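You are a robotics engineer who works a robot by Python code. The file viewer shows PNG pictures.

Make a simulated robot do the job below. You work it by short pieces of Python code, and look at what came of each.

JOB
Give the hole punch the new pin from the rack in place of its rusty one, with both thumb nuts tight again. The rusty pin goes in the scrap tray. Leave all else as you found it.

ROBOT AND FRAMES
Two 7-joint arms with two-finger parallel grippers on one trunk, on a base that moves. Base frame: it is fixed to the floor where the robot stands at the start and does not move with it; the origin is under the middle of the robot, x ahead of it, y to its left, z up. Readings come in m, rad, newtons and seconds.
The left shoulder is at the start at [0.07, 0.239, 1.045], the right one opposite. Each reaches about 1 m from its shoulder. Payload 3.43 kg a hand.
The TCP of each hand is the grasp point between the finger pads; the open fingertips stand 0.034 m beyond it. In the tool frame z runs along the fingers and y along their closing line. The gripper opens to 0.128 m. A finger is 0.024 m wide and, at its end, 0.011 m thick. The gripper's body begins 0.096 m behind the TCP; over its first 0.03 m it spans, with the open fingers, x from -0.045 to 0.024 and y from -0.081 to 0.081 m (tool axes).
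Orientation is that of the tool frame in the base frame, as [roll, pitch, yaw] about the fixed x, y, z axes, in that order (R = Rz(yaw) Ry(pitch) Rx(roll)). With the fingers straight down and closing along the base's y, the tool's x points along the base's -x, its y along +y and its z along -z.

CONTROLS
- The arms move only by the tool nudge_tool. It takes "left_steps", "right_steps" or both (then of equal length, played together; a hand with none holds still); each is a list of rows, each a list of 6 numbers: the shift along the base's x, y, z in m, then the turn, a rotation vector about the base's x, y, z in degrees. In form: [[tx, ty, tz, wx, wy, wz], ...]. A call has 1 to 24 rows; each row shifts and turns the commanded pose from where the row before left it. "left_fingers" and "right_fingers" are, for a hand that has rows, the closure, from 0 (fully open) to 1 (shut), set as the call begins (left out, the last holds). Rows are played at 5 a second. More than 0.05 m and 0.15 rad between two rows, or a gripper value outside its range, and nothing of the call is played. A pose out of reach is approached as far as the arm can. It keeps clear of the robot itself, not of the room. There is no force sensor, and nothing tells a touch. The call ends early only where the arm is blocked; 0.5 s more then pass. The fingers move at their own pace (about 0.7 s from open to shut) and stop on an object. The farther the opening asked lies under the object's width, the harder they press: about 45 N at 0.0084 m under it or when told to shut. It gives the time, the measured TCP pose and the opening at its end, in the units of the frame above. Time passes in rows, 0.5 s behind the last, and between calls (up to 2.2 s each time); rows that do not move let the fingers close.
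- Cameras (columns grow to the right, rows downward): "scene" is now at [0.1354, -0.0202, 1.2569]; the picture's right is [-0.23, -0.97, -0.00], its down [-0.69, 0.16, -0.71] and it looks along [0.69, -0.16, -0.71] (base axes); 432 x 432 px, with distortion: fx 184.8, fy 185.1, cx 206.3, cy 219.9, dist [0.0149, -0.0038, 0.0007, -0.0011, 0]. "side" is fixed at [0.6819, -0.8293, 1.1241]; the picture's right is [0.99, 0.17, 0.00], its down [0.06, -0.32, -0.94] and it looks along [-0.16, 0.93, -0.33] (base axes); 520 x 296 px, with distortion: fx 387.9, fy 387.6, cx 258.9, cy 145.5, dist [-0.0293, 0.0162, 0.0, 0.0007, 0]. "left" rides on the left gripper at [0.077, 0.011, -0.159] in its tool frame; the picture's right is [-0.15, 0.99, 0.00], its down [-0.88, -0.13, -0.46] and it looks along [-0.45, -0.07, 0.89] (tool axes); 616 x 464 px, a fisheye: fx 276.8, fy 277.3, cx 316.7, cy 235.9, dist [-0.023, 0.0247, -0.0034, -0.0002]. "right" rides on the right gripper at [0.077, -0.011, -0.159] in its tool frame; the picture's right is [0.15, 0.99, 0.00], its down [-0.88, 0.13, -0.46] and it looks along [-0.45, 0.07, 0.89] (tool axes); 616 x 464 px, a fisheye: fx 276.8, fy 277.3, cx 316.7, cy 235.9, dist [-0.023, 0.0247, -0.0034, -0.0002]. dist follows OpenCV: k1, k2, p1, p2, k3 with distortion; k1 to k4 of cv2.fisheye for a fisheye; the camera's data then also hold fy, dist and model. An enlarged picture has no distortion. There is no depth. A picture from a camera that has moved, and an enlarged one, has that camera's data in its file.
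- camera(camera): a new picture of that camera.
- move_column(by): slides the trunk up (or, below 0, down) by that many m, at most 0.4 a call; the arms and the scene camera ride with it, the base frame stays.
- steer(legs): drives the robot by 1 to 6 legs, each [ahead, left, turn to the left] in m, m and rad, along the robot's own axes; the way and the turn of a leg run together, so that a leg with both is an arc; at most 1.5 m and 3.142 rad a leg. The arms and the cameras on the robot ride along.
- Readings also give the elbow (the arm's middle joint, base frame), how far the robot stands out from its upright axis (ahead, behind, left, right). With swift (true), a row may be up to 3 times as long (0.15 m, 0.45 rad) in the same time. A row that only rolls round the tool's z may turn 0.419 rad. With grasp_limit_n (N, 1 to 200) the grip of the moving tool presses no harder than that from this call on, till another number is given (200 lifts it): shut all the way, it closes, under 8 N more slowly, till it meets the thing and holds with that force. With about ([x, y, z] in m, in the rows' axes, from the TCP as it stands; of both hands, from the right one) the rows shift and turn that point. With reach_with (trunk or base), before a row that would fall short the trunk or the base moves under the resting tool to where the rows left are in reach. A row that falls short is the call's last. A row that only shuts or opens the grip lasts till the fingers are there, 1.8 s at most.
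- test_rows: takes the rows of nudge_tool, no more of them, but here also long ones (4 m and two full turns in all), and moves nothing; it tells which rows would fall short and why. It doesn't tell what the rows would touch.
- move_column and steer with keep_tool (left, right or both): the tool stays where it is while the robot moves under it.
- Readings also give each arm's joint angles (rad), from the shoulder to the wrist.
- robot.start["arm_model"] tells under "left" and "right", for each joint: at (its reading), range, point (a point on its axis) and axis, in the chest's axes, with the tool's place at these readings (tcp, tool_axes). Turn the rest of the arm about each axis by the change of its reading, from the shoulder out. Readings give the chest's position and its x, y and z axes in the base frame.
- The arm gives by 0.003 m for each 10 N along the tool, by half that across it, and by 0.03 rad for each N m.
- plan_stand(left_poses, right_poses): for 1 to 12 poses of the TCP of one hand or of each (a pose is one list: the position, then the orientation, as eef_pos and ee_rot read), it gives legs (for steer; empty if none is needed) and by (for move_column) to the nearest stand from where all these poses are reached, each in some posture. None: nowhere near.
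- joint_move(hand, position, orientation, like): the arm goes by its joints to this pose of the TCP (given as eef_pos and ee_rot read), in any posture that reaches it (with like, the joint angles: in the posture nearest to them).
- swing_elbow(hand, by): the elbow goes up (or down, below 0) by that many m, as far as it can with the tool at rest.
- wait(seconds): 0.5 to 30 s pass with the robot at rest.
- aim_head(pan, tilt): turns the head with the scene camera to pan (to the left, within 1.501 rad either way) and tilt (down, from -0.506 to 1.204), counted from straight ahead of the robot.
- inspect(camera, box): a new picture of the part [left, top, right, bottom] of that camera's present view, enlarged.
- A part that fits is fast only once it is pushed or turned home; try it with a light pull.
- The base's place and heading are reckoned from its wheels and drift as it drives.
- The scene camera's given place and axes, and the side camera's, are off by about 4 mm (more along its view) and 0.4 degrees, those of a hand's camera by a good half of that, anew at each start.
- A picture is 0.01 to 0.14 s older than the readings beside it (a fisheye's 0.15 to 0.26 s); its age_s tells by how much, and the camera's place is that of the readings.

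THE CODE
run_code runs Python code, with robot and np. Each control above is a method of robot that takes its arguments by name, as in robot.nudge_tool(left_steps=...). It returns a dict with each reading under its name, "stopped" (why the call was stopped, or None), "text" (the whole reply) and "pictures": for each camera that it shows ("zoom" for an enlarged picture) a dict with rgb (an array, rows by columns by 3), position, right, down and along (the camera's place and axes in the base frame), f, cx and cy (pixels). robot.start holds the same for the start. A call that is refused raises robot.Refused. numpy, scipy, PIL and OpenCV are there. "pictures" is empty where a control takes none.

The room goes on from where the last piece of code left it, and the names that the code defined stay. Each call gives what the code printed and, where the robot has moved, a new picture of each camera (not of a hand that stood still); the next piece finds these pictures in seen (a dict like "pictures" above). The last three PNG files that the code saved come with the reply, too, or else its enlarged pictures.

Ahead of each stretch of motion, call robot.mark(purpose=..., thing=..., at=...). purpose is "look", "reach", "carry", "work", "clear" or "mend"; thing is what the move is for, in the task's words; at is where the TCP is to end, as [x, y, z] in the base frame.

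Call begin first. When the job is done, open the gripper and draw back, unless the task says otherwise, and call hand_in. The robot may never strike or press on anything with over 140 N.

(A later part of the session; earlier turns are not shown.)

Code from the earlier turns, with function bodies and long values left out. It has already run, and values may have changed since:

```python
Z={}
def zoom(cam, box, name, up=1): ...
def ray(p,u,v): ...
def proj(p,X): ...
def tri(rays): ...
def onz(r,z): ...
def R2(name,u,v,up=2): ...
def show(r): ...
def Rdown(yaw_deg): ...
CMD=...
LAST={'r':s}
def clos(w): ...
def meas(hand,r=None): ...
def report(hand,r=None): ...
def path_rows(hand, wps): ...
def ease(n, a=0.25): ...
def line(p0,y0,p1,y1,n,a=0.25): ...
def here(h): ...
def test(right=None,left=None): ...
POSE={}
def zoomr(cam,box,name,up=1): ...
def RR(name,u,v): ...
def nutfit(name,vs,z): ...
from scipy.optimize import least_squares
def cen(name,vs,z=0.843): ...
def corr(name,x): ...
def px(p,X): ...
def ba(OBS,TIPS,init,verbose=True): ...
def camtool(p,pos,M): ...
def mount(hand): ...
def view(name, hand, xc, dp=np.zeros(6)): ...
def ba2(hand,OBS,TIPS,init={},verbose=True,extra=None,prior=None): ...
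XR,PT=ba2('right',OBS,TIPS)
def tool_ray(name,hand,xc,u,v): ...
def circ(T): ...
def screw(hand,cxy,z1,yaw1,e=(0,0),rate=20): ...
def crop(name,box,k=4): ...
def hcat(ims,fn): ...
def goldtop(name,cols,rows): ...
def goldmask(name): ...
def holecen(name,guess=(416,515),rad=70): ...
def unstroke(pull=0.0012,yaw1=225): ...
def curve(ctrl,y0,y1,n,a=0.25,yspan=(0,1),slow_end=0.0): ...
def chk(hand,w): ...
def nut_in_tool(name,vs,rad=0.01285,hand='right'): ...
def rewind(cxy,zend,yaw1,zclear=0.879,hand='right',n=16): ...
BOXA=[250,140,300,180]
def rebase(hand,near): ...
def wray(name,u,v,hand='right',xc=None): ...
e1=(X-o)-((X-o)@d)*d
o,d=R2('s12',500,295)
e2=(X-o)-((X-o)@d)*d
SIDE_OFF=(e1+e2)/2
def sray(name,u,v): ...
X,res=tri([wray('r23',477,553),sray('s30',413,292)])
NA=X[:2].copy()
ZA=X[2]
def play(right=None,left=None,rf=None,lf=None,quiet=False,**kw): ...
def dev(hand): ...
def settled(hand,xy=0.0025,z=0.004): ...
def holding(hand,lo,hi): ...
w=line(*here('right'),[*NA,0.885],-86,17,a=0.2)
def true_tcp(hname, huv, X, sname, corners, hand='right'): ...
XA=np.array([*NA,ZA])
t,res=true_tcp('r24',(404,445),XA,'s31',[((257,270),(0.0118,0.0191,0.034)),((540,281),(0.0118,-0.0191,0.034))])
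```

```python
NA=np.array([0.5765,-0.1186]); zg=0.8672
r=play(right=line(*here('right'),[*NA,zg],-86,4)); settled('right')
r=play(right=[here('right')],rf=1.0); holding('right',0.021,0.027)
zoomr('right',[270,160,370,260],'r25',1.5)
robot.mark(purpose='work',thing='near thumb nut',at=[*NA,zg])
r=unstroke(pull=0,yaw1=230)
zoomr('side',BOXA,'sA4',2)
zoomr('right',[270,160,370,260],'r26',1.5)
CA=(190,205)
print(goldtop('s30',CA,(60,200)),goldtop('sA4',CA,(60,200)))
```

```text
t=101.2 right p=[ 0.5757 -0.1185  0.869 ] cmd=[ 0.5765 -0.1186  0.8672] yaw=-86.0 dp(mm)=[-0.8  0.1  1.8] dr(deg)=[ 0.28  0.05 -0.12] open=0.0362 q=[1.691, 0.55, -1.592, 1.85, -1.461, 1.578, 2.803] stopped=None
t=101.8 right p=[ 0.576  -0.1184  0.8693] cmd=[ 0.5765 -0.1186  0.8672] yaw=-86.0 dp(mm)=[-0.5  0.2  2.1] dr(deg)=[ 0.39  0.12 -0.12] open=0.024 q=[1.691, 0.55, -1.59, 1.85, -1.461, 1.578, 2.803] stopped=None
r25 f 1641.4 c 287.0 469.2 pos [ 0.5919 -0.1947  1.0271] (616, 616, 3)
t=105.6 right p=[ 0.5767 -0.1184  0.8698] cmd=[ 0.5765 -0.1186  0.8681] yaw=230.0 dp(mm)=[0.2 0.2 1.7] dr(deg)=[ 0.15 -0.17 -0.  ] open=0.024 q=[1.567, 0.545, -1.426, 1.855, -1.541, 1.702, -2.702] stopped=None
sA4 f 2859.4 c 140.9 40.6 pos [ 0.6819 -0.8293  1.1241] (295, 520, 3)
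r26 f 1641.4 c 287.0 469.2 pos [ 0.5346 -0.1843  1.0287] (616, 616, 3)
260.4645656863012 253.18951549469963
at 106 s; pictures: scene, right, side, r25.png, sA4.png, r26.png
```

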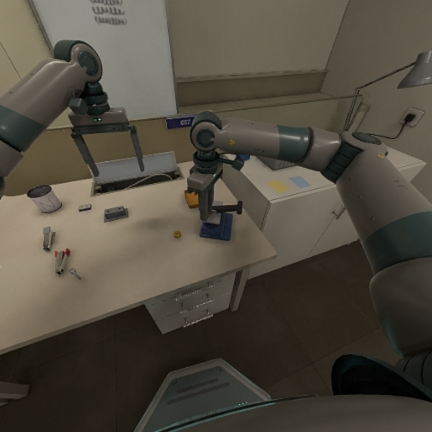

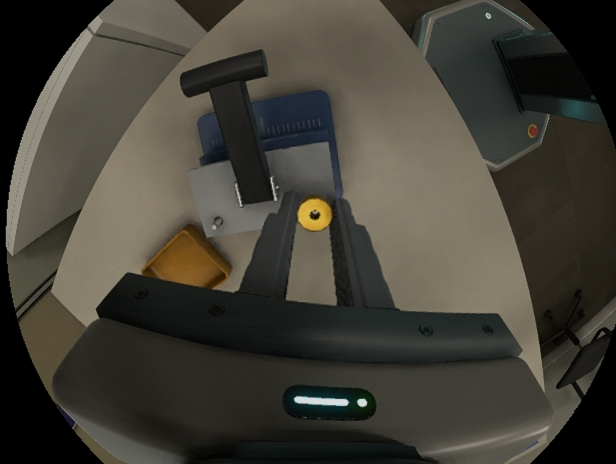

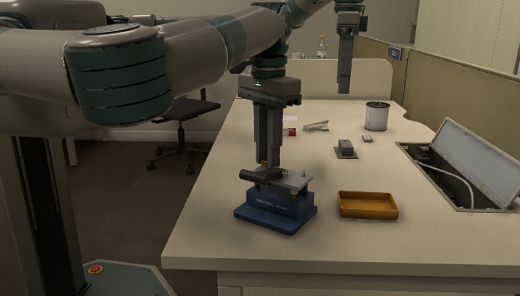

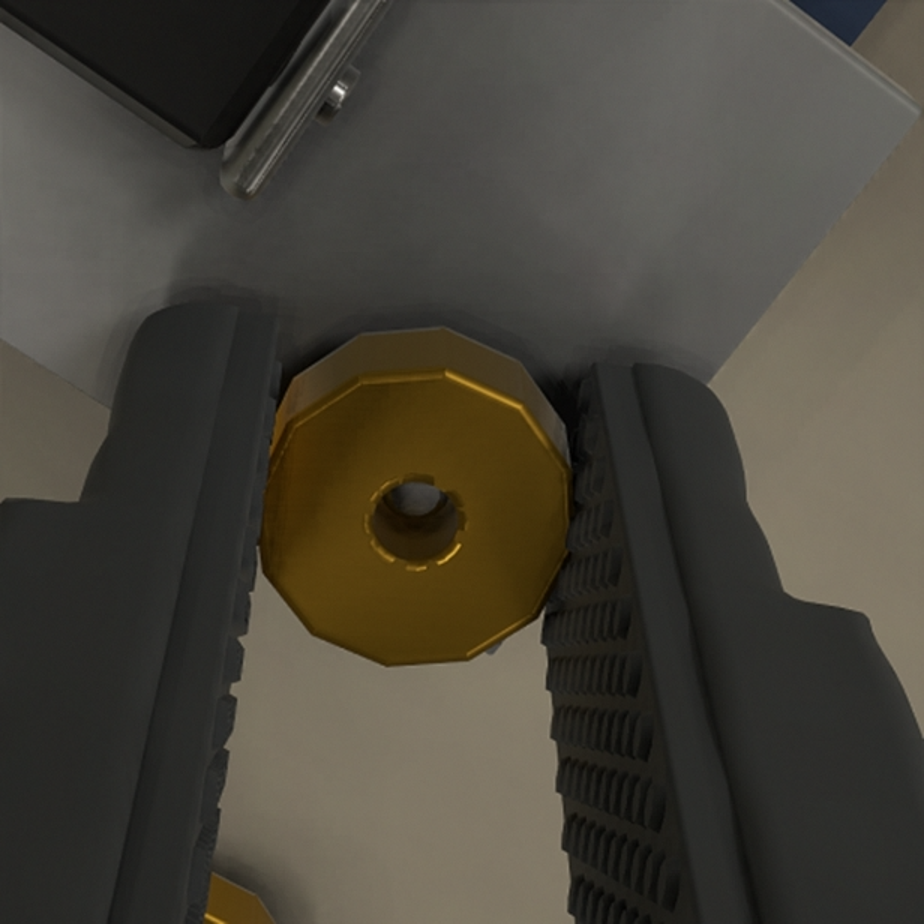

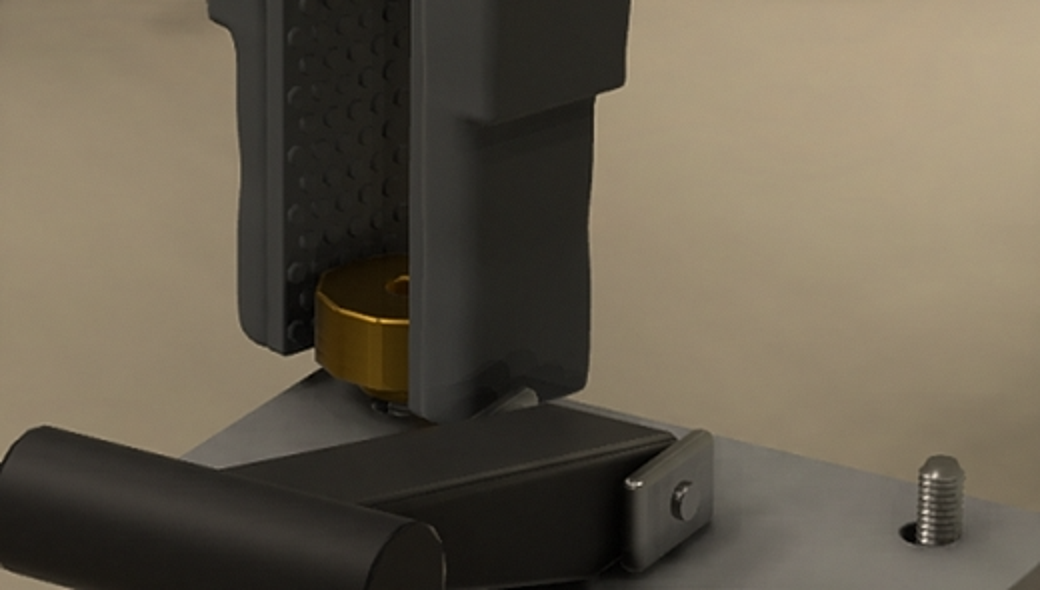

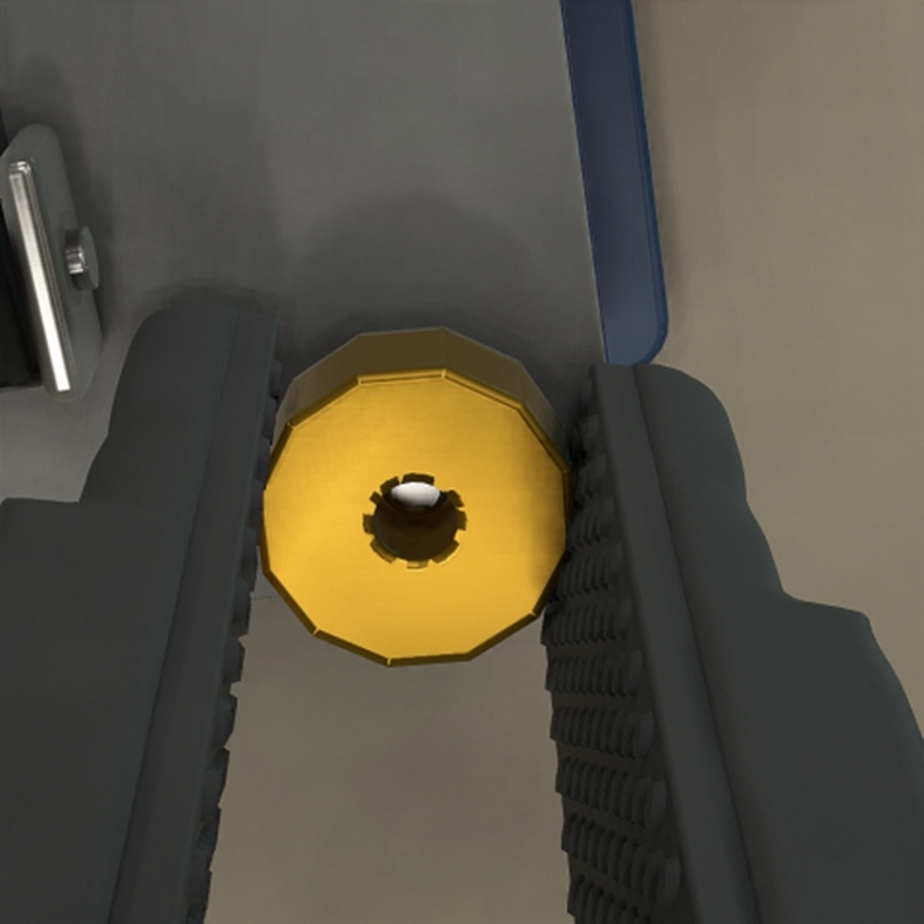

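```python
def regrip(cxy,zend,yaw1,zclear,open1=0.031,open2=0.035,n=16):
    p0,y0=here('right'); ts=ease(n,0.16); out=[(p0.copy(),y0)]
    for i,t in enumerate(ts):
        out.append((np.array([*(p0[:2]+(np.array(cxy)-p0[:2])*t),p0[2]+(zclear-p0[2])*min(1,(i+1)/3)]),y0+(yaw1-y0)*t))
    play(right=out,rf=clos(open1),swift=True); settled('right',xy=0.003)
    play(right=line(*here('right'),[*cxy,zend],yaw1,3),rf=clos(open2)); settled('right')
    play(right=[here('right')],rf=1.0,quiet=True); holding('right',0.021,0.027)
topA=goldtop('sA4',CA,(60,200))
regrip(NA,0.8681,-86,0.882)
r=unstroke(pull=0.0022,yaw1=230)
zoomr('side',BOXA,'sA5',2); print((topA-goldtop('sA5',CA,(60,200)))/6.9)
zoomr('right',[270,160,370,260],'r27',1.5)
```

```text
t=109.9 right p=[ 0.5754 -0.1201  0.8831] cmd=[ 0.5765 -0.1186  0.882 ] yaw=-86.0 dp(mm)=[-1.1 -1.5  1.1] dr(deg)=[0.45 0.12 0.06] open=0.0309 q=[1.693, 0.55, -1.555, 1.845, -1.45, 1.613, 2.801] stopped=None
t=110.8 right p=[ 0.5761 -0.1192  0.8686] cmd=[ 0.5765 -0.1186  0.8681] yaw=-86.0 dp(mm)=[-0.4 -0.6  0.5] dr(deg)=[ 0.45  0.12 -0.  ] open=0.0347 q=[1.674, 0.552, -1.564, 1.85, -1.471, 1.599, 2.803] stopped=None
t=115.2 right p=[ 0.5759 -0.1187  0.87  ] cmd=[ 0.5765 -0.1186  0.8712] yaw=230.0 dp(mm)=[-0.6 -0.1 -1.2] dr(deg)=[ 0.23  0.   -0.12] open=0.0238 q=[1.585, 0.546, -1.442, 1.855, -1.525, 1.691, -2.698] stopped=None
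sA5 f 2859.4 c 140.9 40.6 pos [ 0.6819 -0.8293  1.1241] (295, 520, 3)
0.7483894625155751
r27 f 1641.4 c 287.0 469.2 pos [ 0.5343 -0.1857  1.0295] (616, 616, 3)
at 115 s; pictures: scene, side, sA5.png, r27.png
```

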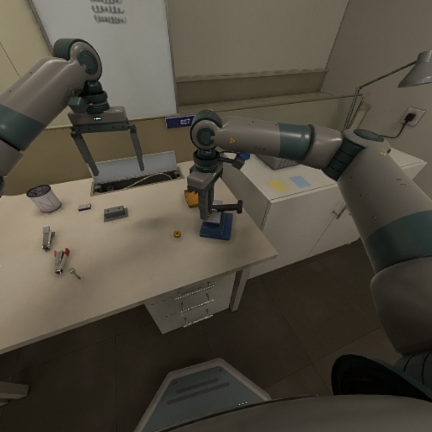

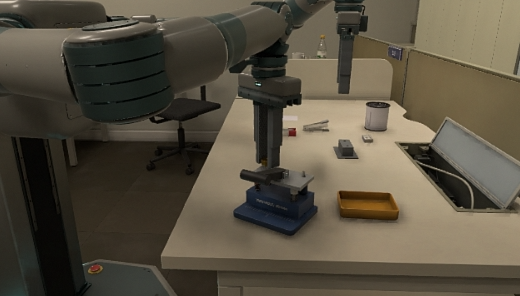

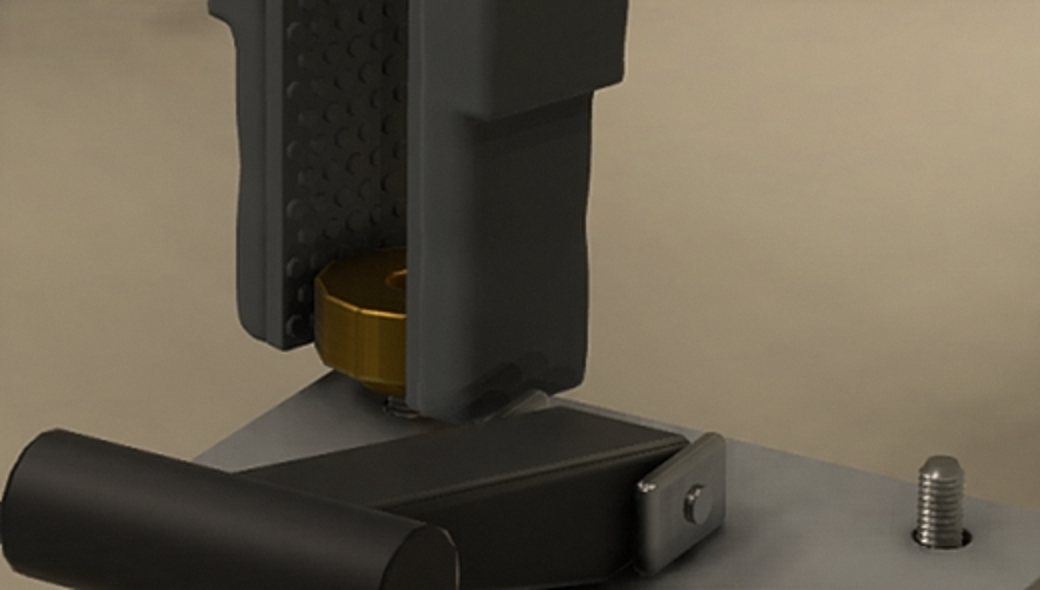

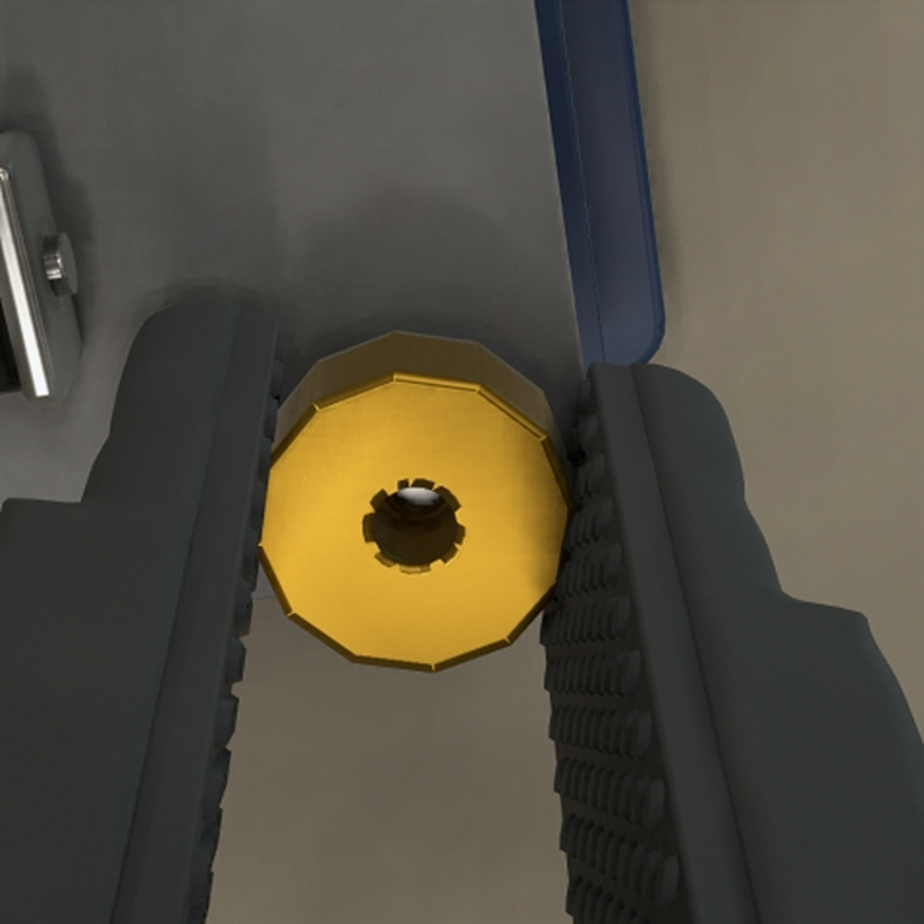

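```python
topA=goldtop('sA5',CA,(60,200))
regrip(NA,0.8692,-86,0.883,open1=0.030,open2=0.034)
r=unstroke(pull=0.003,yaw1=230)
zoomr('side',BOXA,'sA6',2); print((topA-goldtop('sA6',CA,(60,200)))/6.9)
zoomr('right',[270,160,370,260],'r28',1.5)
```

```text
t=119.5 right p=[ 0.5755 -0.1191  0.8844] cmd=[ 0.5765 -0.1186  0.883 ] yaw=-86.0 dp(mm)=[-1.  -0.5  1.4] dr(deg)=[ 0.33  0.23 -0.06] open=0.0295 q=[1.728, 0.548, -1.609, 1.847, -1.429, 1.571, 2.796] stopped=None
t=120.5 right p=[ 0.5769 -0.1193  0.8701] cmd=[ 0.5765 -0.1186  0.8692] yaw=-86.0 dp(mm)=[ 0.4 -0.7  0.9] dr(deg)=[ 0.32  0.34 -0.06] open=0.0339 q=[1.709, 0.55, -1.618, 1.85, -1.45, 1.557, 2.798] stopped=None
t=124.8 right p=[ 0.5753 -0.1185  0.8732] cmd=[ 0.5765 -0.1186  0.8731] yaw=230.0 dp(mm)=[-1.2  0.1  0.1] dr(deg)=[0.29 0.17 0.11] open=0.023 q=[1.63, 0.546, -1.475, 1.845, -1.487, 1.674, -2.71] stopped=None
sA6 f 2859.4 c 140.9 40.6 pos [ 0.6819 -0.8293  1.1241] (295, 520, 3)
3.6124550411981944
r28 f 1641.4 c 287.0 469.2 pos [ 0.5351 -0.1861  1.0335] (616, 616, 3)
at 125 s; pictures: scene, right, side, sA6.png, r28.png
```

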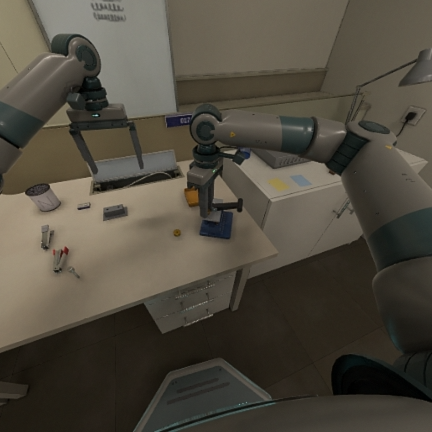

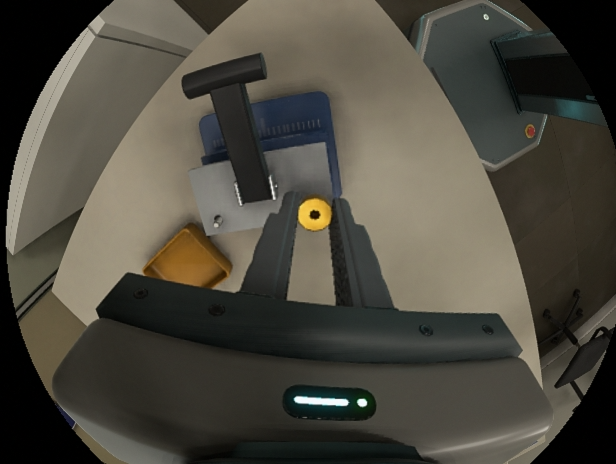

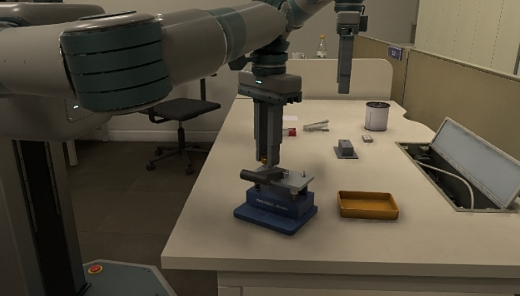

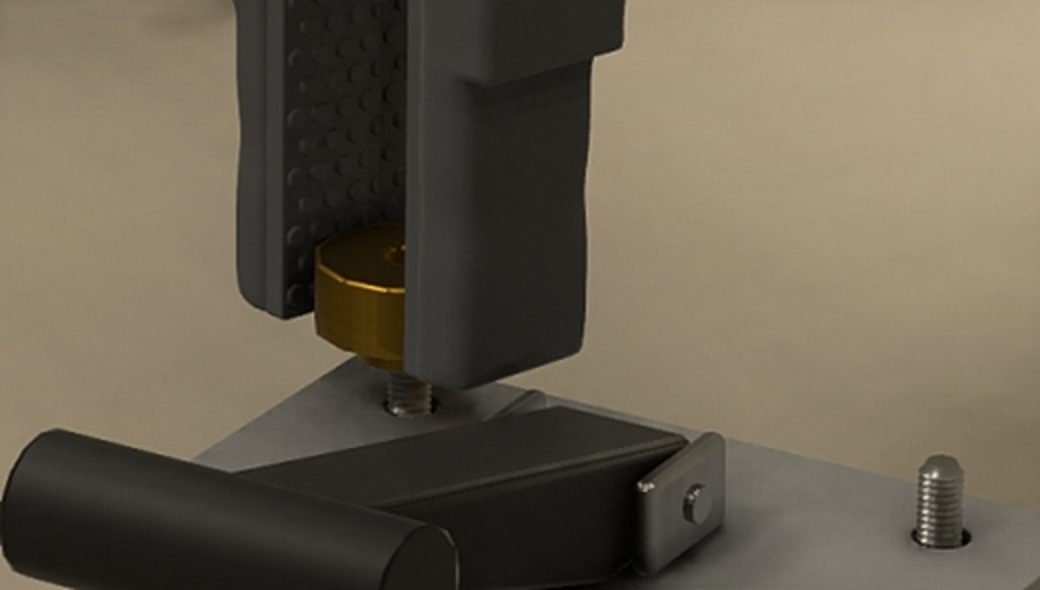

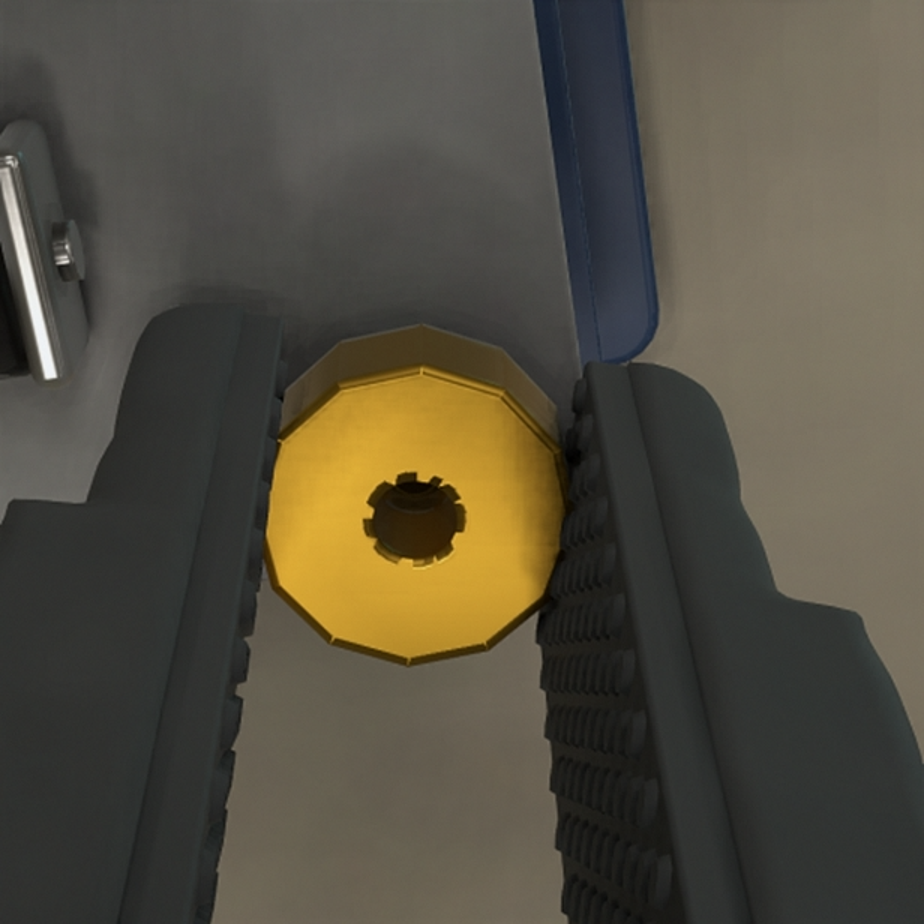

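```python
print(tri([wray('r22',866,828),wray('r17',463,915),wray('r24',185,921)]))
p,y=here('right')
SPOT_A=np.array([0.515,-0.03])
robot.mark(purpose='carry',thing='near thumb nut',at=[*SPOT_A,0.7865])
w=curve([p,p+[0,0,0.015],p+[0,0,0.03],[*SPOT_A,0.895],[*SPOT_A,0.83],[*SPOT_A,0.790]],y,110,16,yspan=(0.12,0.9))
chk('right',w)
test(right=w)
r=play(right=w,swift=True)
r=play(right=line(*here('right'),[*SPOT_A,0.7860],110,3))
zoomr('right',[270,160,370,260],'r29',1.5)
```

```text
(array([ 0.5844, -0.0128,  0.7585]), array([0.0011, 0.0012, 0.0002]))
16 max step 0.0197 max turn 12.0
every row is in reach
t=128.5 right p=[ 0.5138 -0.0305  0.7927] cmd=[ 0.515 -0.03   0.79 ] yaw=110.0 dp(mm)=[-1.2 -0.5  2.7] dr(deg)=[ 0.13  0.14 -0.05] open=0.023 q=[1.59, 0.379, -1.637, 1.96, -1.581, 1.506, -0.34] stopped=None
t=129.4 right p=[ 0.5135 -0.0302  0.7889] cmd=[ 0.515 -0.03   0.786] yaw=110.0 dp(mm)=[-1.5 -0.2  2.9] dr(deg)=[0.13 0.14 0.07] open=0.023 q=[1.583, 0.379, -1.641, 1.96, -1.588, 1.503, -0.339] stopped=None
r29 f 1641.4 c 287.0 469.2 pos [0.477  0.0376 0.9479] (616, 616, 3)
at 129 s; pictures: scene, right, side, r29.png
```

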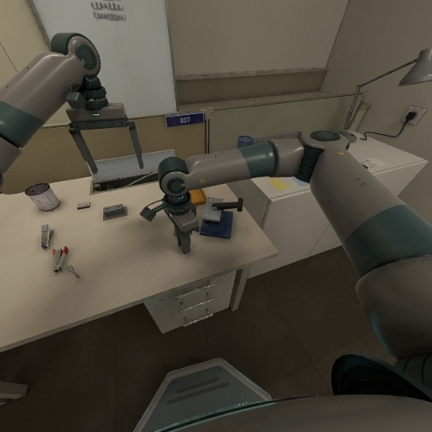

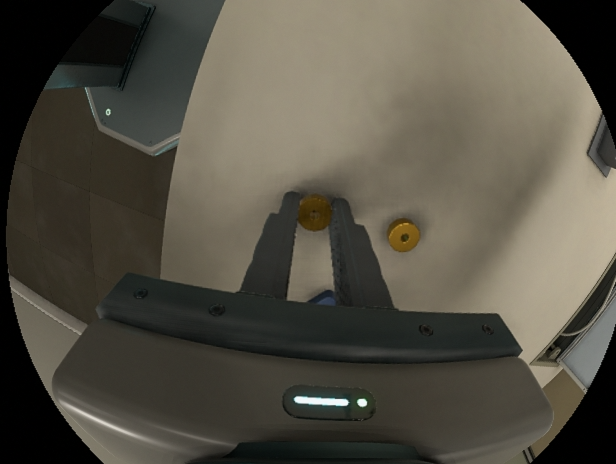

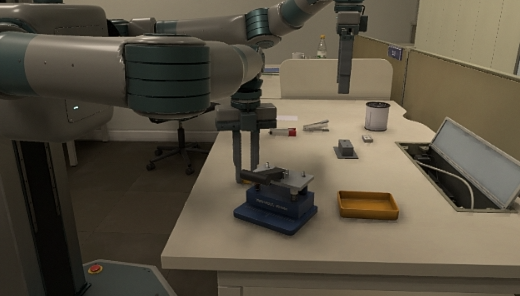

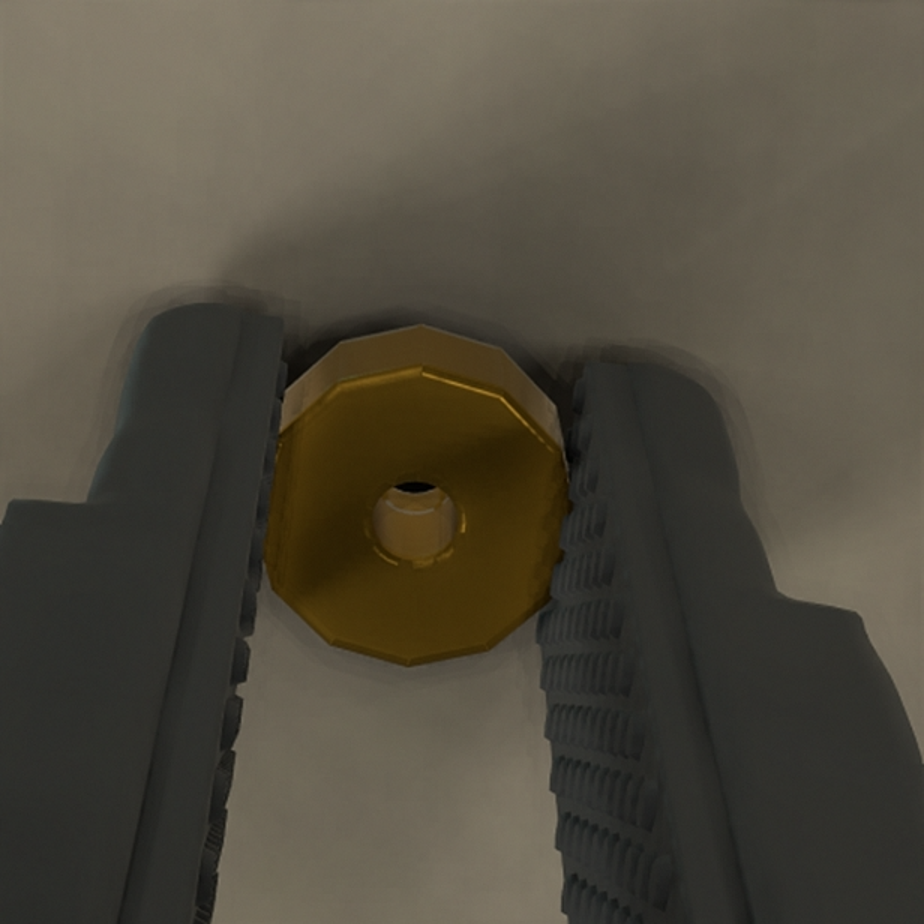

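```python
zoomr('side',[222,160,272,195],'s32',2)
zoomr('right',[370,200,440,270],'r30',1.5)
```

```text
s32 f 3268.8 c 360.4 -122.7 pos [ 0.6819 -0.8293  1.1241] (295, 520, 3)
r30 f 2143.8 c -418.5 315.4 pos [0.477  0.0376 0.9479] (616, 616, 3)
at 129 s; pictures: s32.png, r30.png
```

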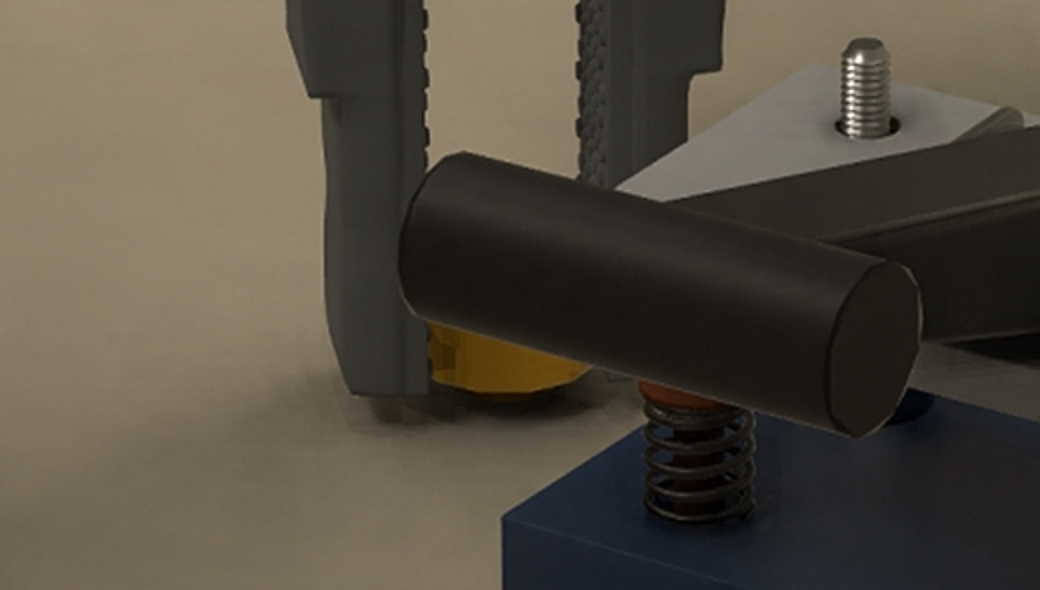

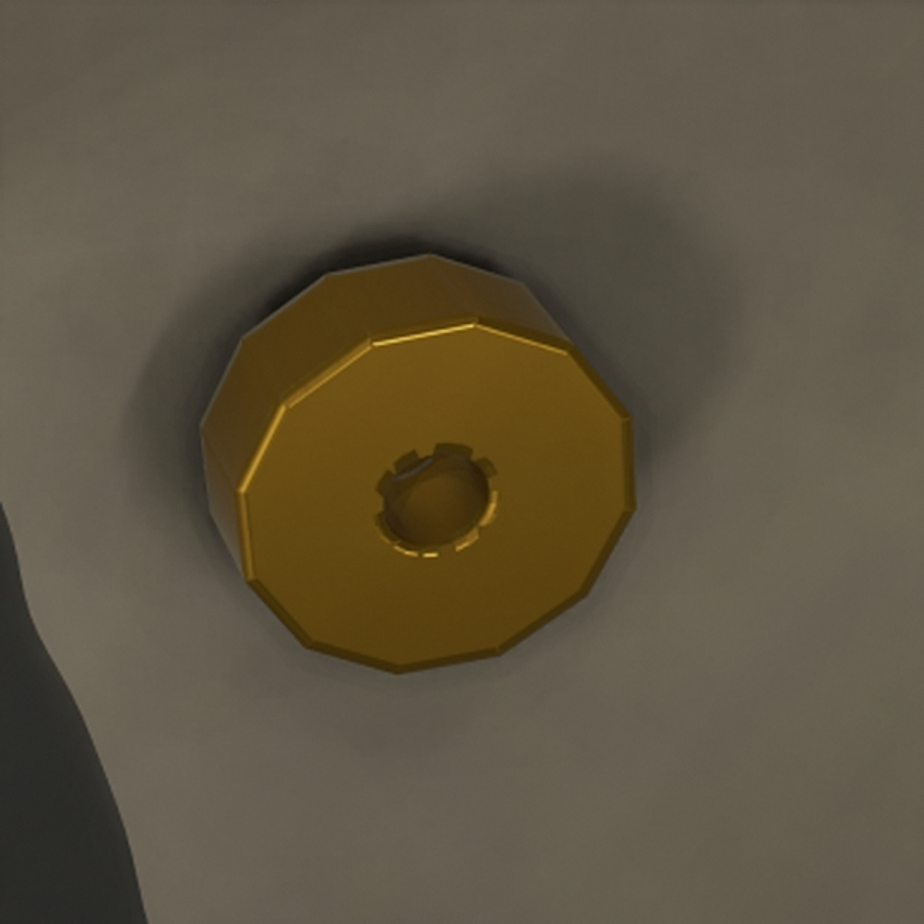

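```python
r=play(right=line(*here('right'),[*SPOT_A,0.7845],110,2))
robot.mark(purpose='clear',thing='near thumb nut',at=[*SPOT_A,0.82])
r=play(right=[here('right')],rf=clos(0.040))
zoomr('right',[270,160,370,260],'r31',1.5)
SA=np.array([0.5757,-0.1188]); SB=np.array([0.6489,-0.1512])
C2=(SA+SB)/2; eu2=(SB-SA)/np.linalg.norm(SB-SA); ev2=np.array([eu2[1],-eu2[0]]); YP=np.degrees(np.arctan2(-ev2[1],-ev2[0])); print(C2,eu2,ev2,YP)
GP=C2+0.028*ev2
robot.mark(purpose='reach',thing='top plate with the lever',at=[*GP,0.849])
p,y=here('right')
w=curve([p,p+[0,0,0.05],p+[0,0,0.13],[*GP,0.915],[*GP,0.893]],y,YP,13,yspan=(0.15,0.9)); chk('right',w)
print(np.array([q for q,_ in w]))
r=play(right=w,rf=0.0)
zoomr('right',[215,130,415,280],'r32',1.5)
zoomr('side',[235,135,335,205],'s33',2)
```

```text
t=129.9 right p=[ 0.5133 -0.0314  0.7877] cmd=[ 0.515  -0.03    0.7845] yaw=110.0 dp(mm)=[-1.7 -1.4  3.2] dr(deg)=[0.13 0.14 0.07] open=0.023 q=[1.581, 0.379, -1.642, 1.962, -1.592, 1.501, -0.339] stopped=None
t=130.5 right p=[ 0.5142 -0.0293  0.7856] cmd=[ 0.515  -0.03    0.7845] yaw=110.0 dp(mm)=[-0.8  0.7  1.1] dr(deg)=[-0.23  0.13  0.06] open=0.0402 q=[1.581, 0.374, -1.646, 1.955, -1.59, 1.506, -0.339] stopped=None
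r31 f 1641.4 c 287.0 469.2 pos [0.4775 0.0387 0.945 ] (616, 616, 3)
[ 0.6123 -0.135 ] [ 0.9144 -0.4047] [-0.4047 -0.9144] 66.1247191460725
13 max step 0.0298 max turn 5.6
[[ 0.515  -0.03    0.7916]
 [ 0.515  -0.03    0.8057]
 [ 0.515  -0.03    0.8255]
 [ 0.515  -0.03    0.8498]
 [ 0.5151 -0.0301  0.8773]
 [ 0.523  -0.0422  0.9016]
 [ 0.5384 -0.0656  0.9119]
 [ 0.5545 -0.09    0.9147]
 [ 0.5696 -0.113   0.9143]
 [ 0.5829 -0.1332  0.9122]
 [ 0.5935 -0.1492  0.9075]
 [ 0.5998 -0.1588  0.8996]
 [ 0.601  -0.1606  0.893 ]]
t=133.7 right p=[ 0.6021 -0.1613  0.8954] cmd=[ 0.601  -0.1606  0.893 ] yaw=66.1 dp(mm)=[ 1.1 -0.7  2.4] dr(deg)=[0.03 0.21 0.17] open=0.128 q=[1.735, 0.607, -1.573, 1.772, -1.421, 1.634, 0.012] stopped=None
r32 f 768.7 c 313.6 406.2 pos [ 0.6206 -0.0869  1.0543] (616, 616, 3)
s33 f 1632.5 c 149.9 44.3 pos [ 0.6819 -0.8293  1.1241] (295, 520, 3)
at 134 s; pictures: scene, right, side, r31.png, r32.png, s33.png
```

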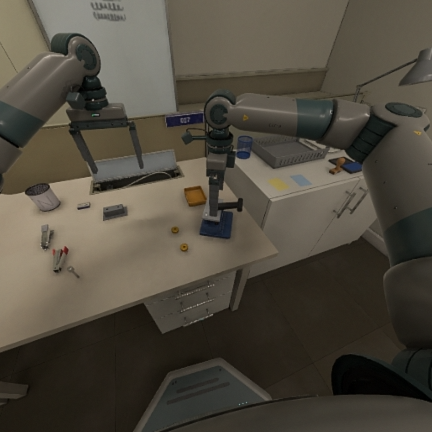

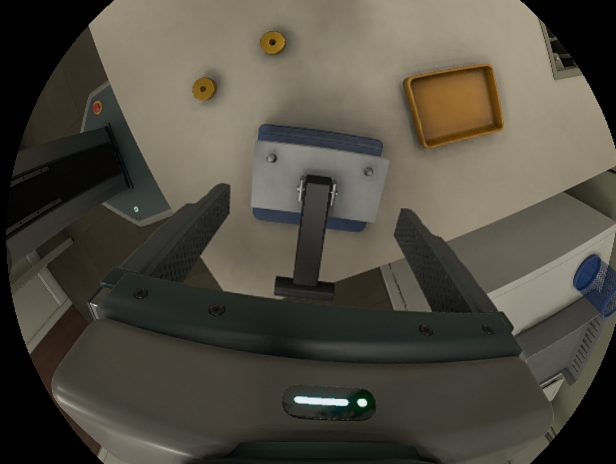

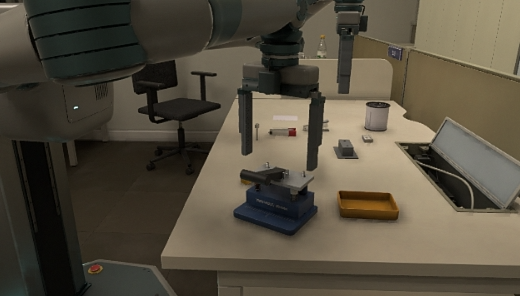

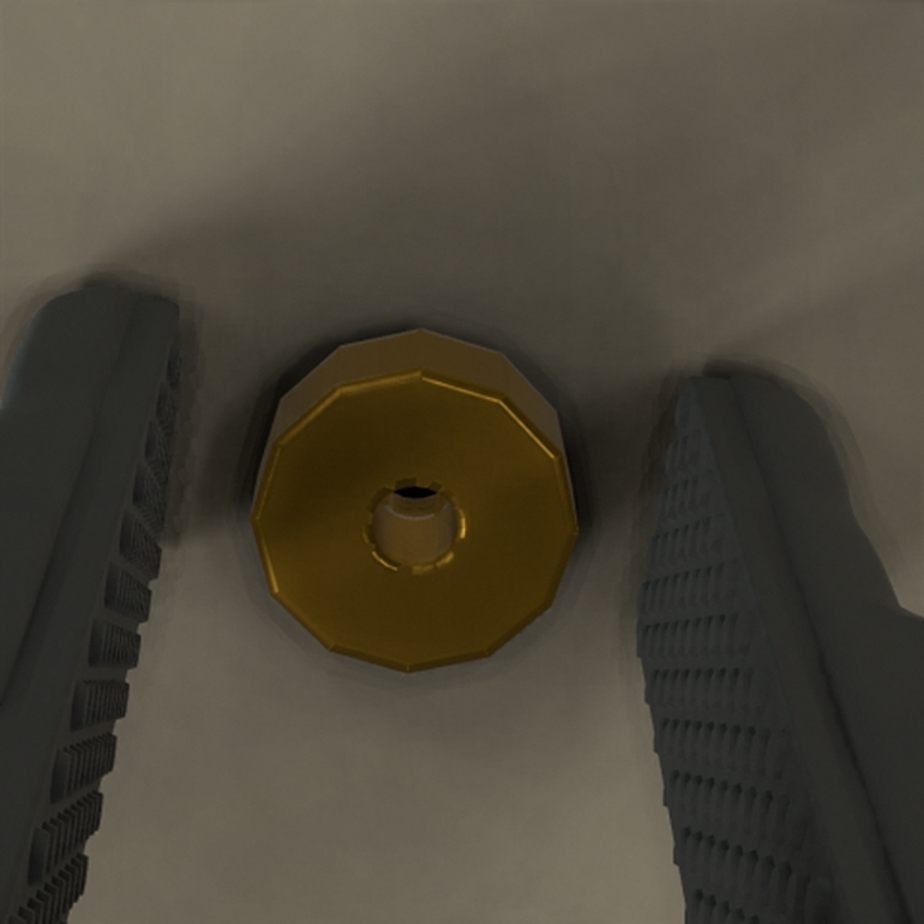

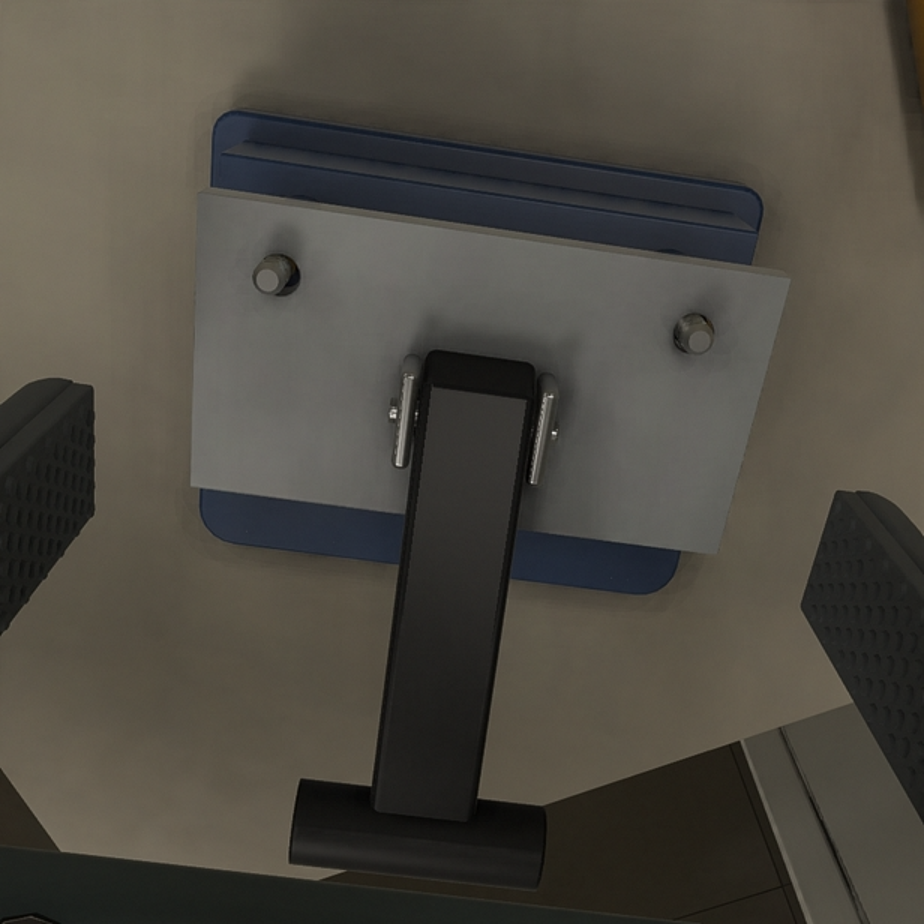

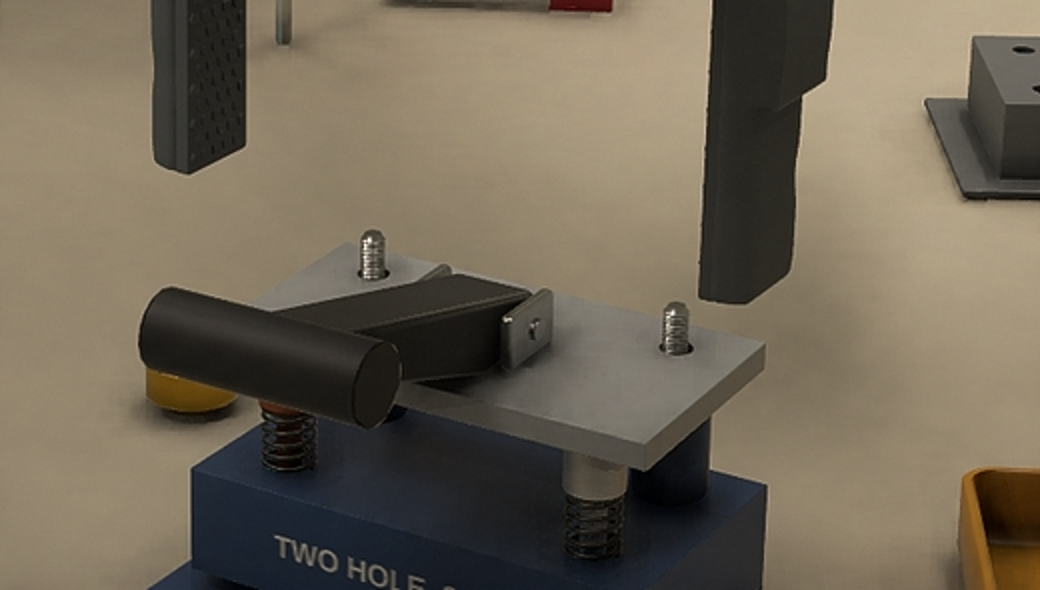

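```python
def T32(uv,z): 
    o,d=tool_ray('r32','right',XR,*uv); return onz((o,d),0.8945-z)*1000
for uv,z in [((199,193),0.829),((789,279),0.829),((718,553),0.826),((191,486),0.826),((268,279),0.8387),((699,341),0.8387)]:
    print(uv,T32(uv,z))
for uv in [(93,386),(838,491)]: print(onz(tool_ray('r32','right',XR,*uv),0.034)*1000)
print(tri([wray('r32',268,279),sray('s33',372,232)]),tri([wray('r32',699,341),sray('s33',676,305)]))
```

```text
(199, 193) [ 40.4191 -54.7095  65.5   ]
(789, 279) [41.3202 56.243  65.5   ]
(718, 553) [-17.3207  57.7916  68.5   ]
(191, 486) [-18.3538 -54.5361  68.5   ]
(268, 279) [ 29.0027 -39.8998  55.8   ]
(699, 341) [29.4415 39.8373 55.8   ]
[ 11.754  -64.9528  34.    ]
[11.7757 65.3251 34.    ]
(array([ 0.5757, -0.1179,  0.838 ]), array([0.0007, 0.0007])) (array([ 0.6489, -0.1496,  0.838 ]), array([0.0003, 0.0003]))
at 134 s; pictures: none, as the robot has not moved
```

```python
YP=66.4
r=play(right=line(*here('right'),[*GP,0.849],YP,6)); settled('right')
r=play(right=[here('right')],rf=1.0); holding('right',0.105,0.115)
zoomr('right',[215,130,415,280],'r33',1.5)
zoomr('side',[235,135,335,205],'s34',2)
PLATE_POSE=here('right')
robot.mark(purpose='carry',thing='top plate with the lever',at=[0.44,-0.40,0.89])
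r=play(right=line(*here('right'),[*GP,0.876],YP,7)); 
zoomr('side',[235,135,335,205],'s35',2)
zoomr('right',[215,130,415,280],'r34',1.5)
```

```text
t=135.4 right p=[ 0.601  -0.1607  0.8501] cmd=[ 0.601  -0.1606  0.849 ] yaw=66.4 dp(mm)=[ 0.  -0.1  1.1] dr(deg)=[ 0.03  0.21 -0.11] open=0.128 q=[1.674, 0.613, -1.613, 1.792, -1.485, 1.571, 0.021] stopped=None
t=136.3 right p=[ 0.6011 -0.1608  0.85  ] cmd=[ 0.601  -0.1606  0.849 ] yaw=66.4 dp(mm)=[ 0.1 -0.2  1. ] dr(deg)=[-0.18  0.3  -0.17] open=0.1116 q=[1.674, 0.611, -1.613, 1.791, -1.485, 1.573, 0.021] stopped=None
r33 f 768.7 c 313.6 406.2 pos [ 0.6205 -0.0861  1.0091] (616, 616, 3)
s34 f 1632.5 c 149.9 44.3 pos [ 0.6819 -0.8293  1.1241] (295, 520, 3)
t=138.1 right p=[ 0.6013 -0.1626  0.877 ] cmd=[ 0.601  -0.1606  0.876 ] yaw=66.4 dp(mm)=[ 0.3 -2.   1. ] dr(deg)=[-0.18  0.3  -0.17] open=0.1116 q=[1.71, 0.611, -1.59, 1.782, -1.447, 1.609, 0.016] stopped=None
s35 f 1632.5 c 149.9 44.3 pos [ 0.6819 -0.8293  1.1241] (295, 520, 3)
r34 f 768.7 c 313.6 406.2 pos [ 0.6211 -0.0862  1.0363] (616, 616, 3)
at 138 s; pictures: scene, right, side, s34.png, s35.png, r34.png
```

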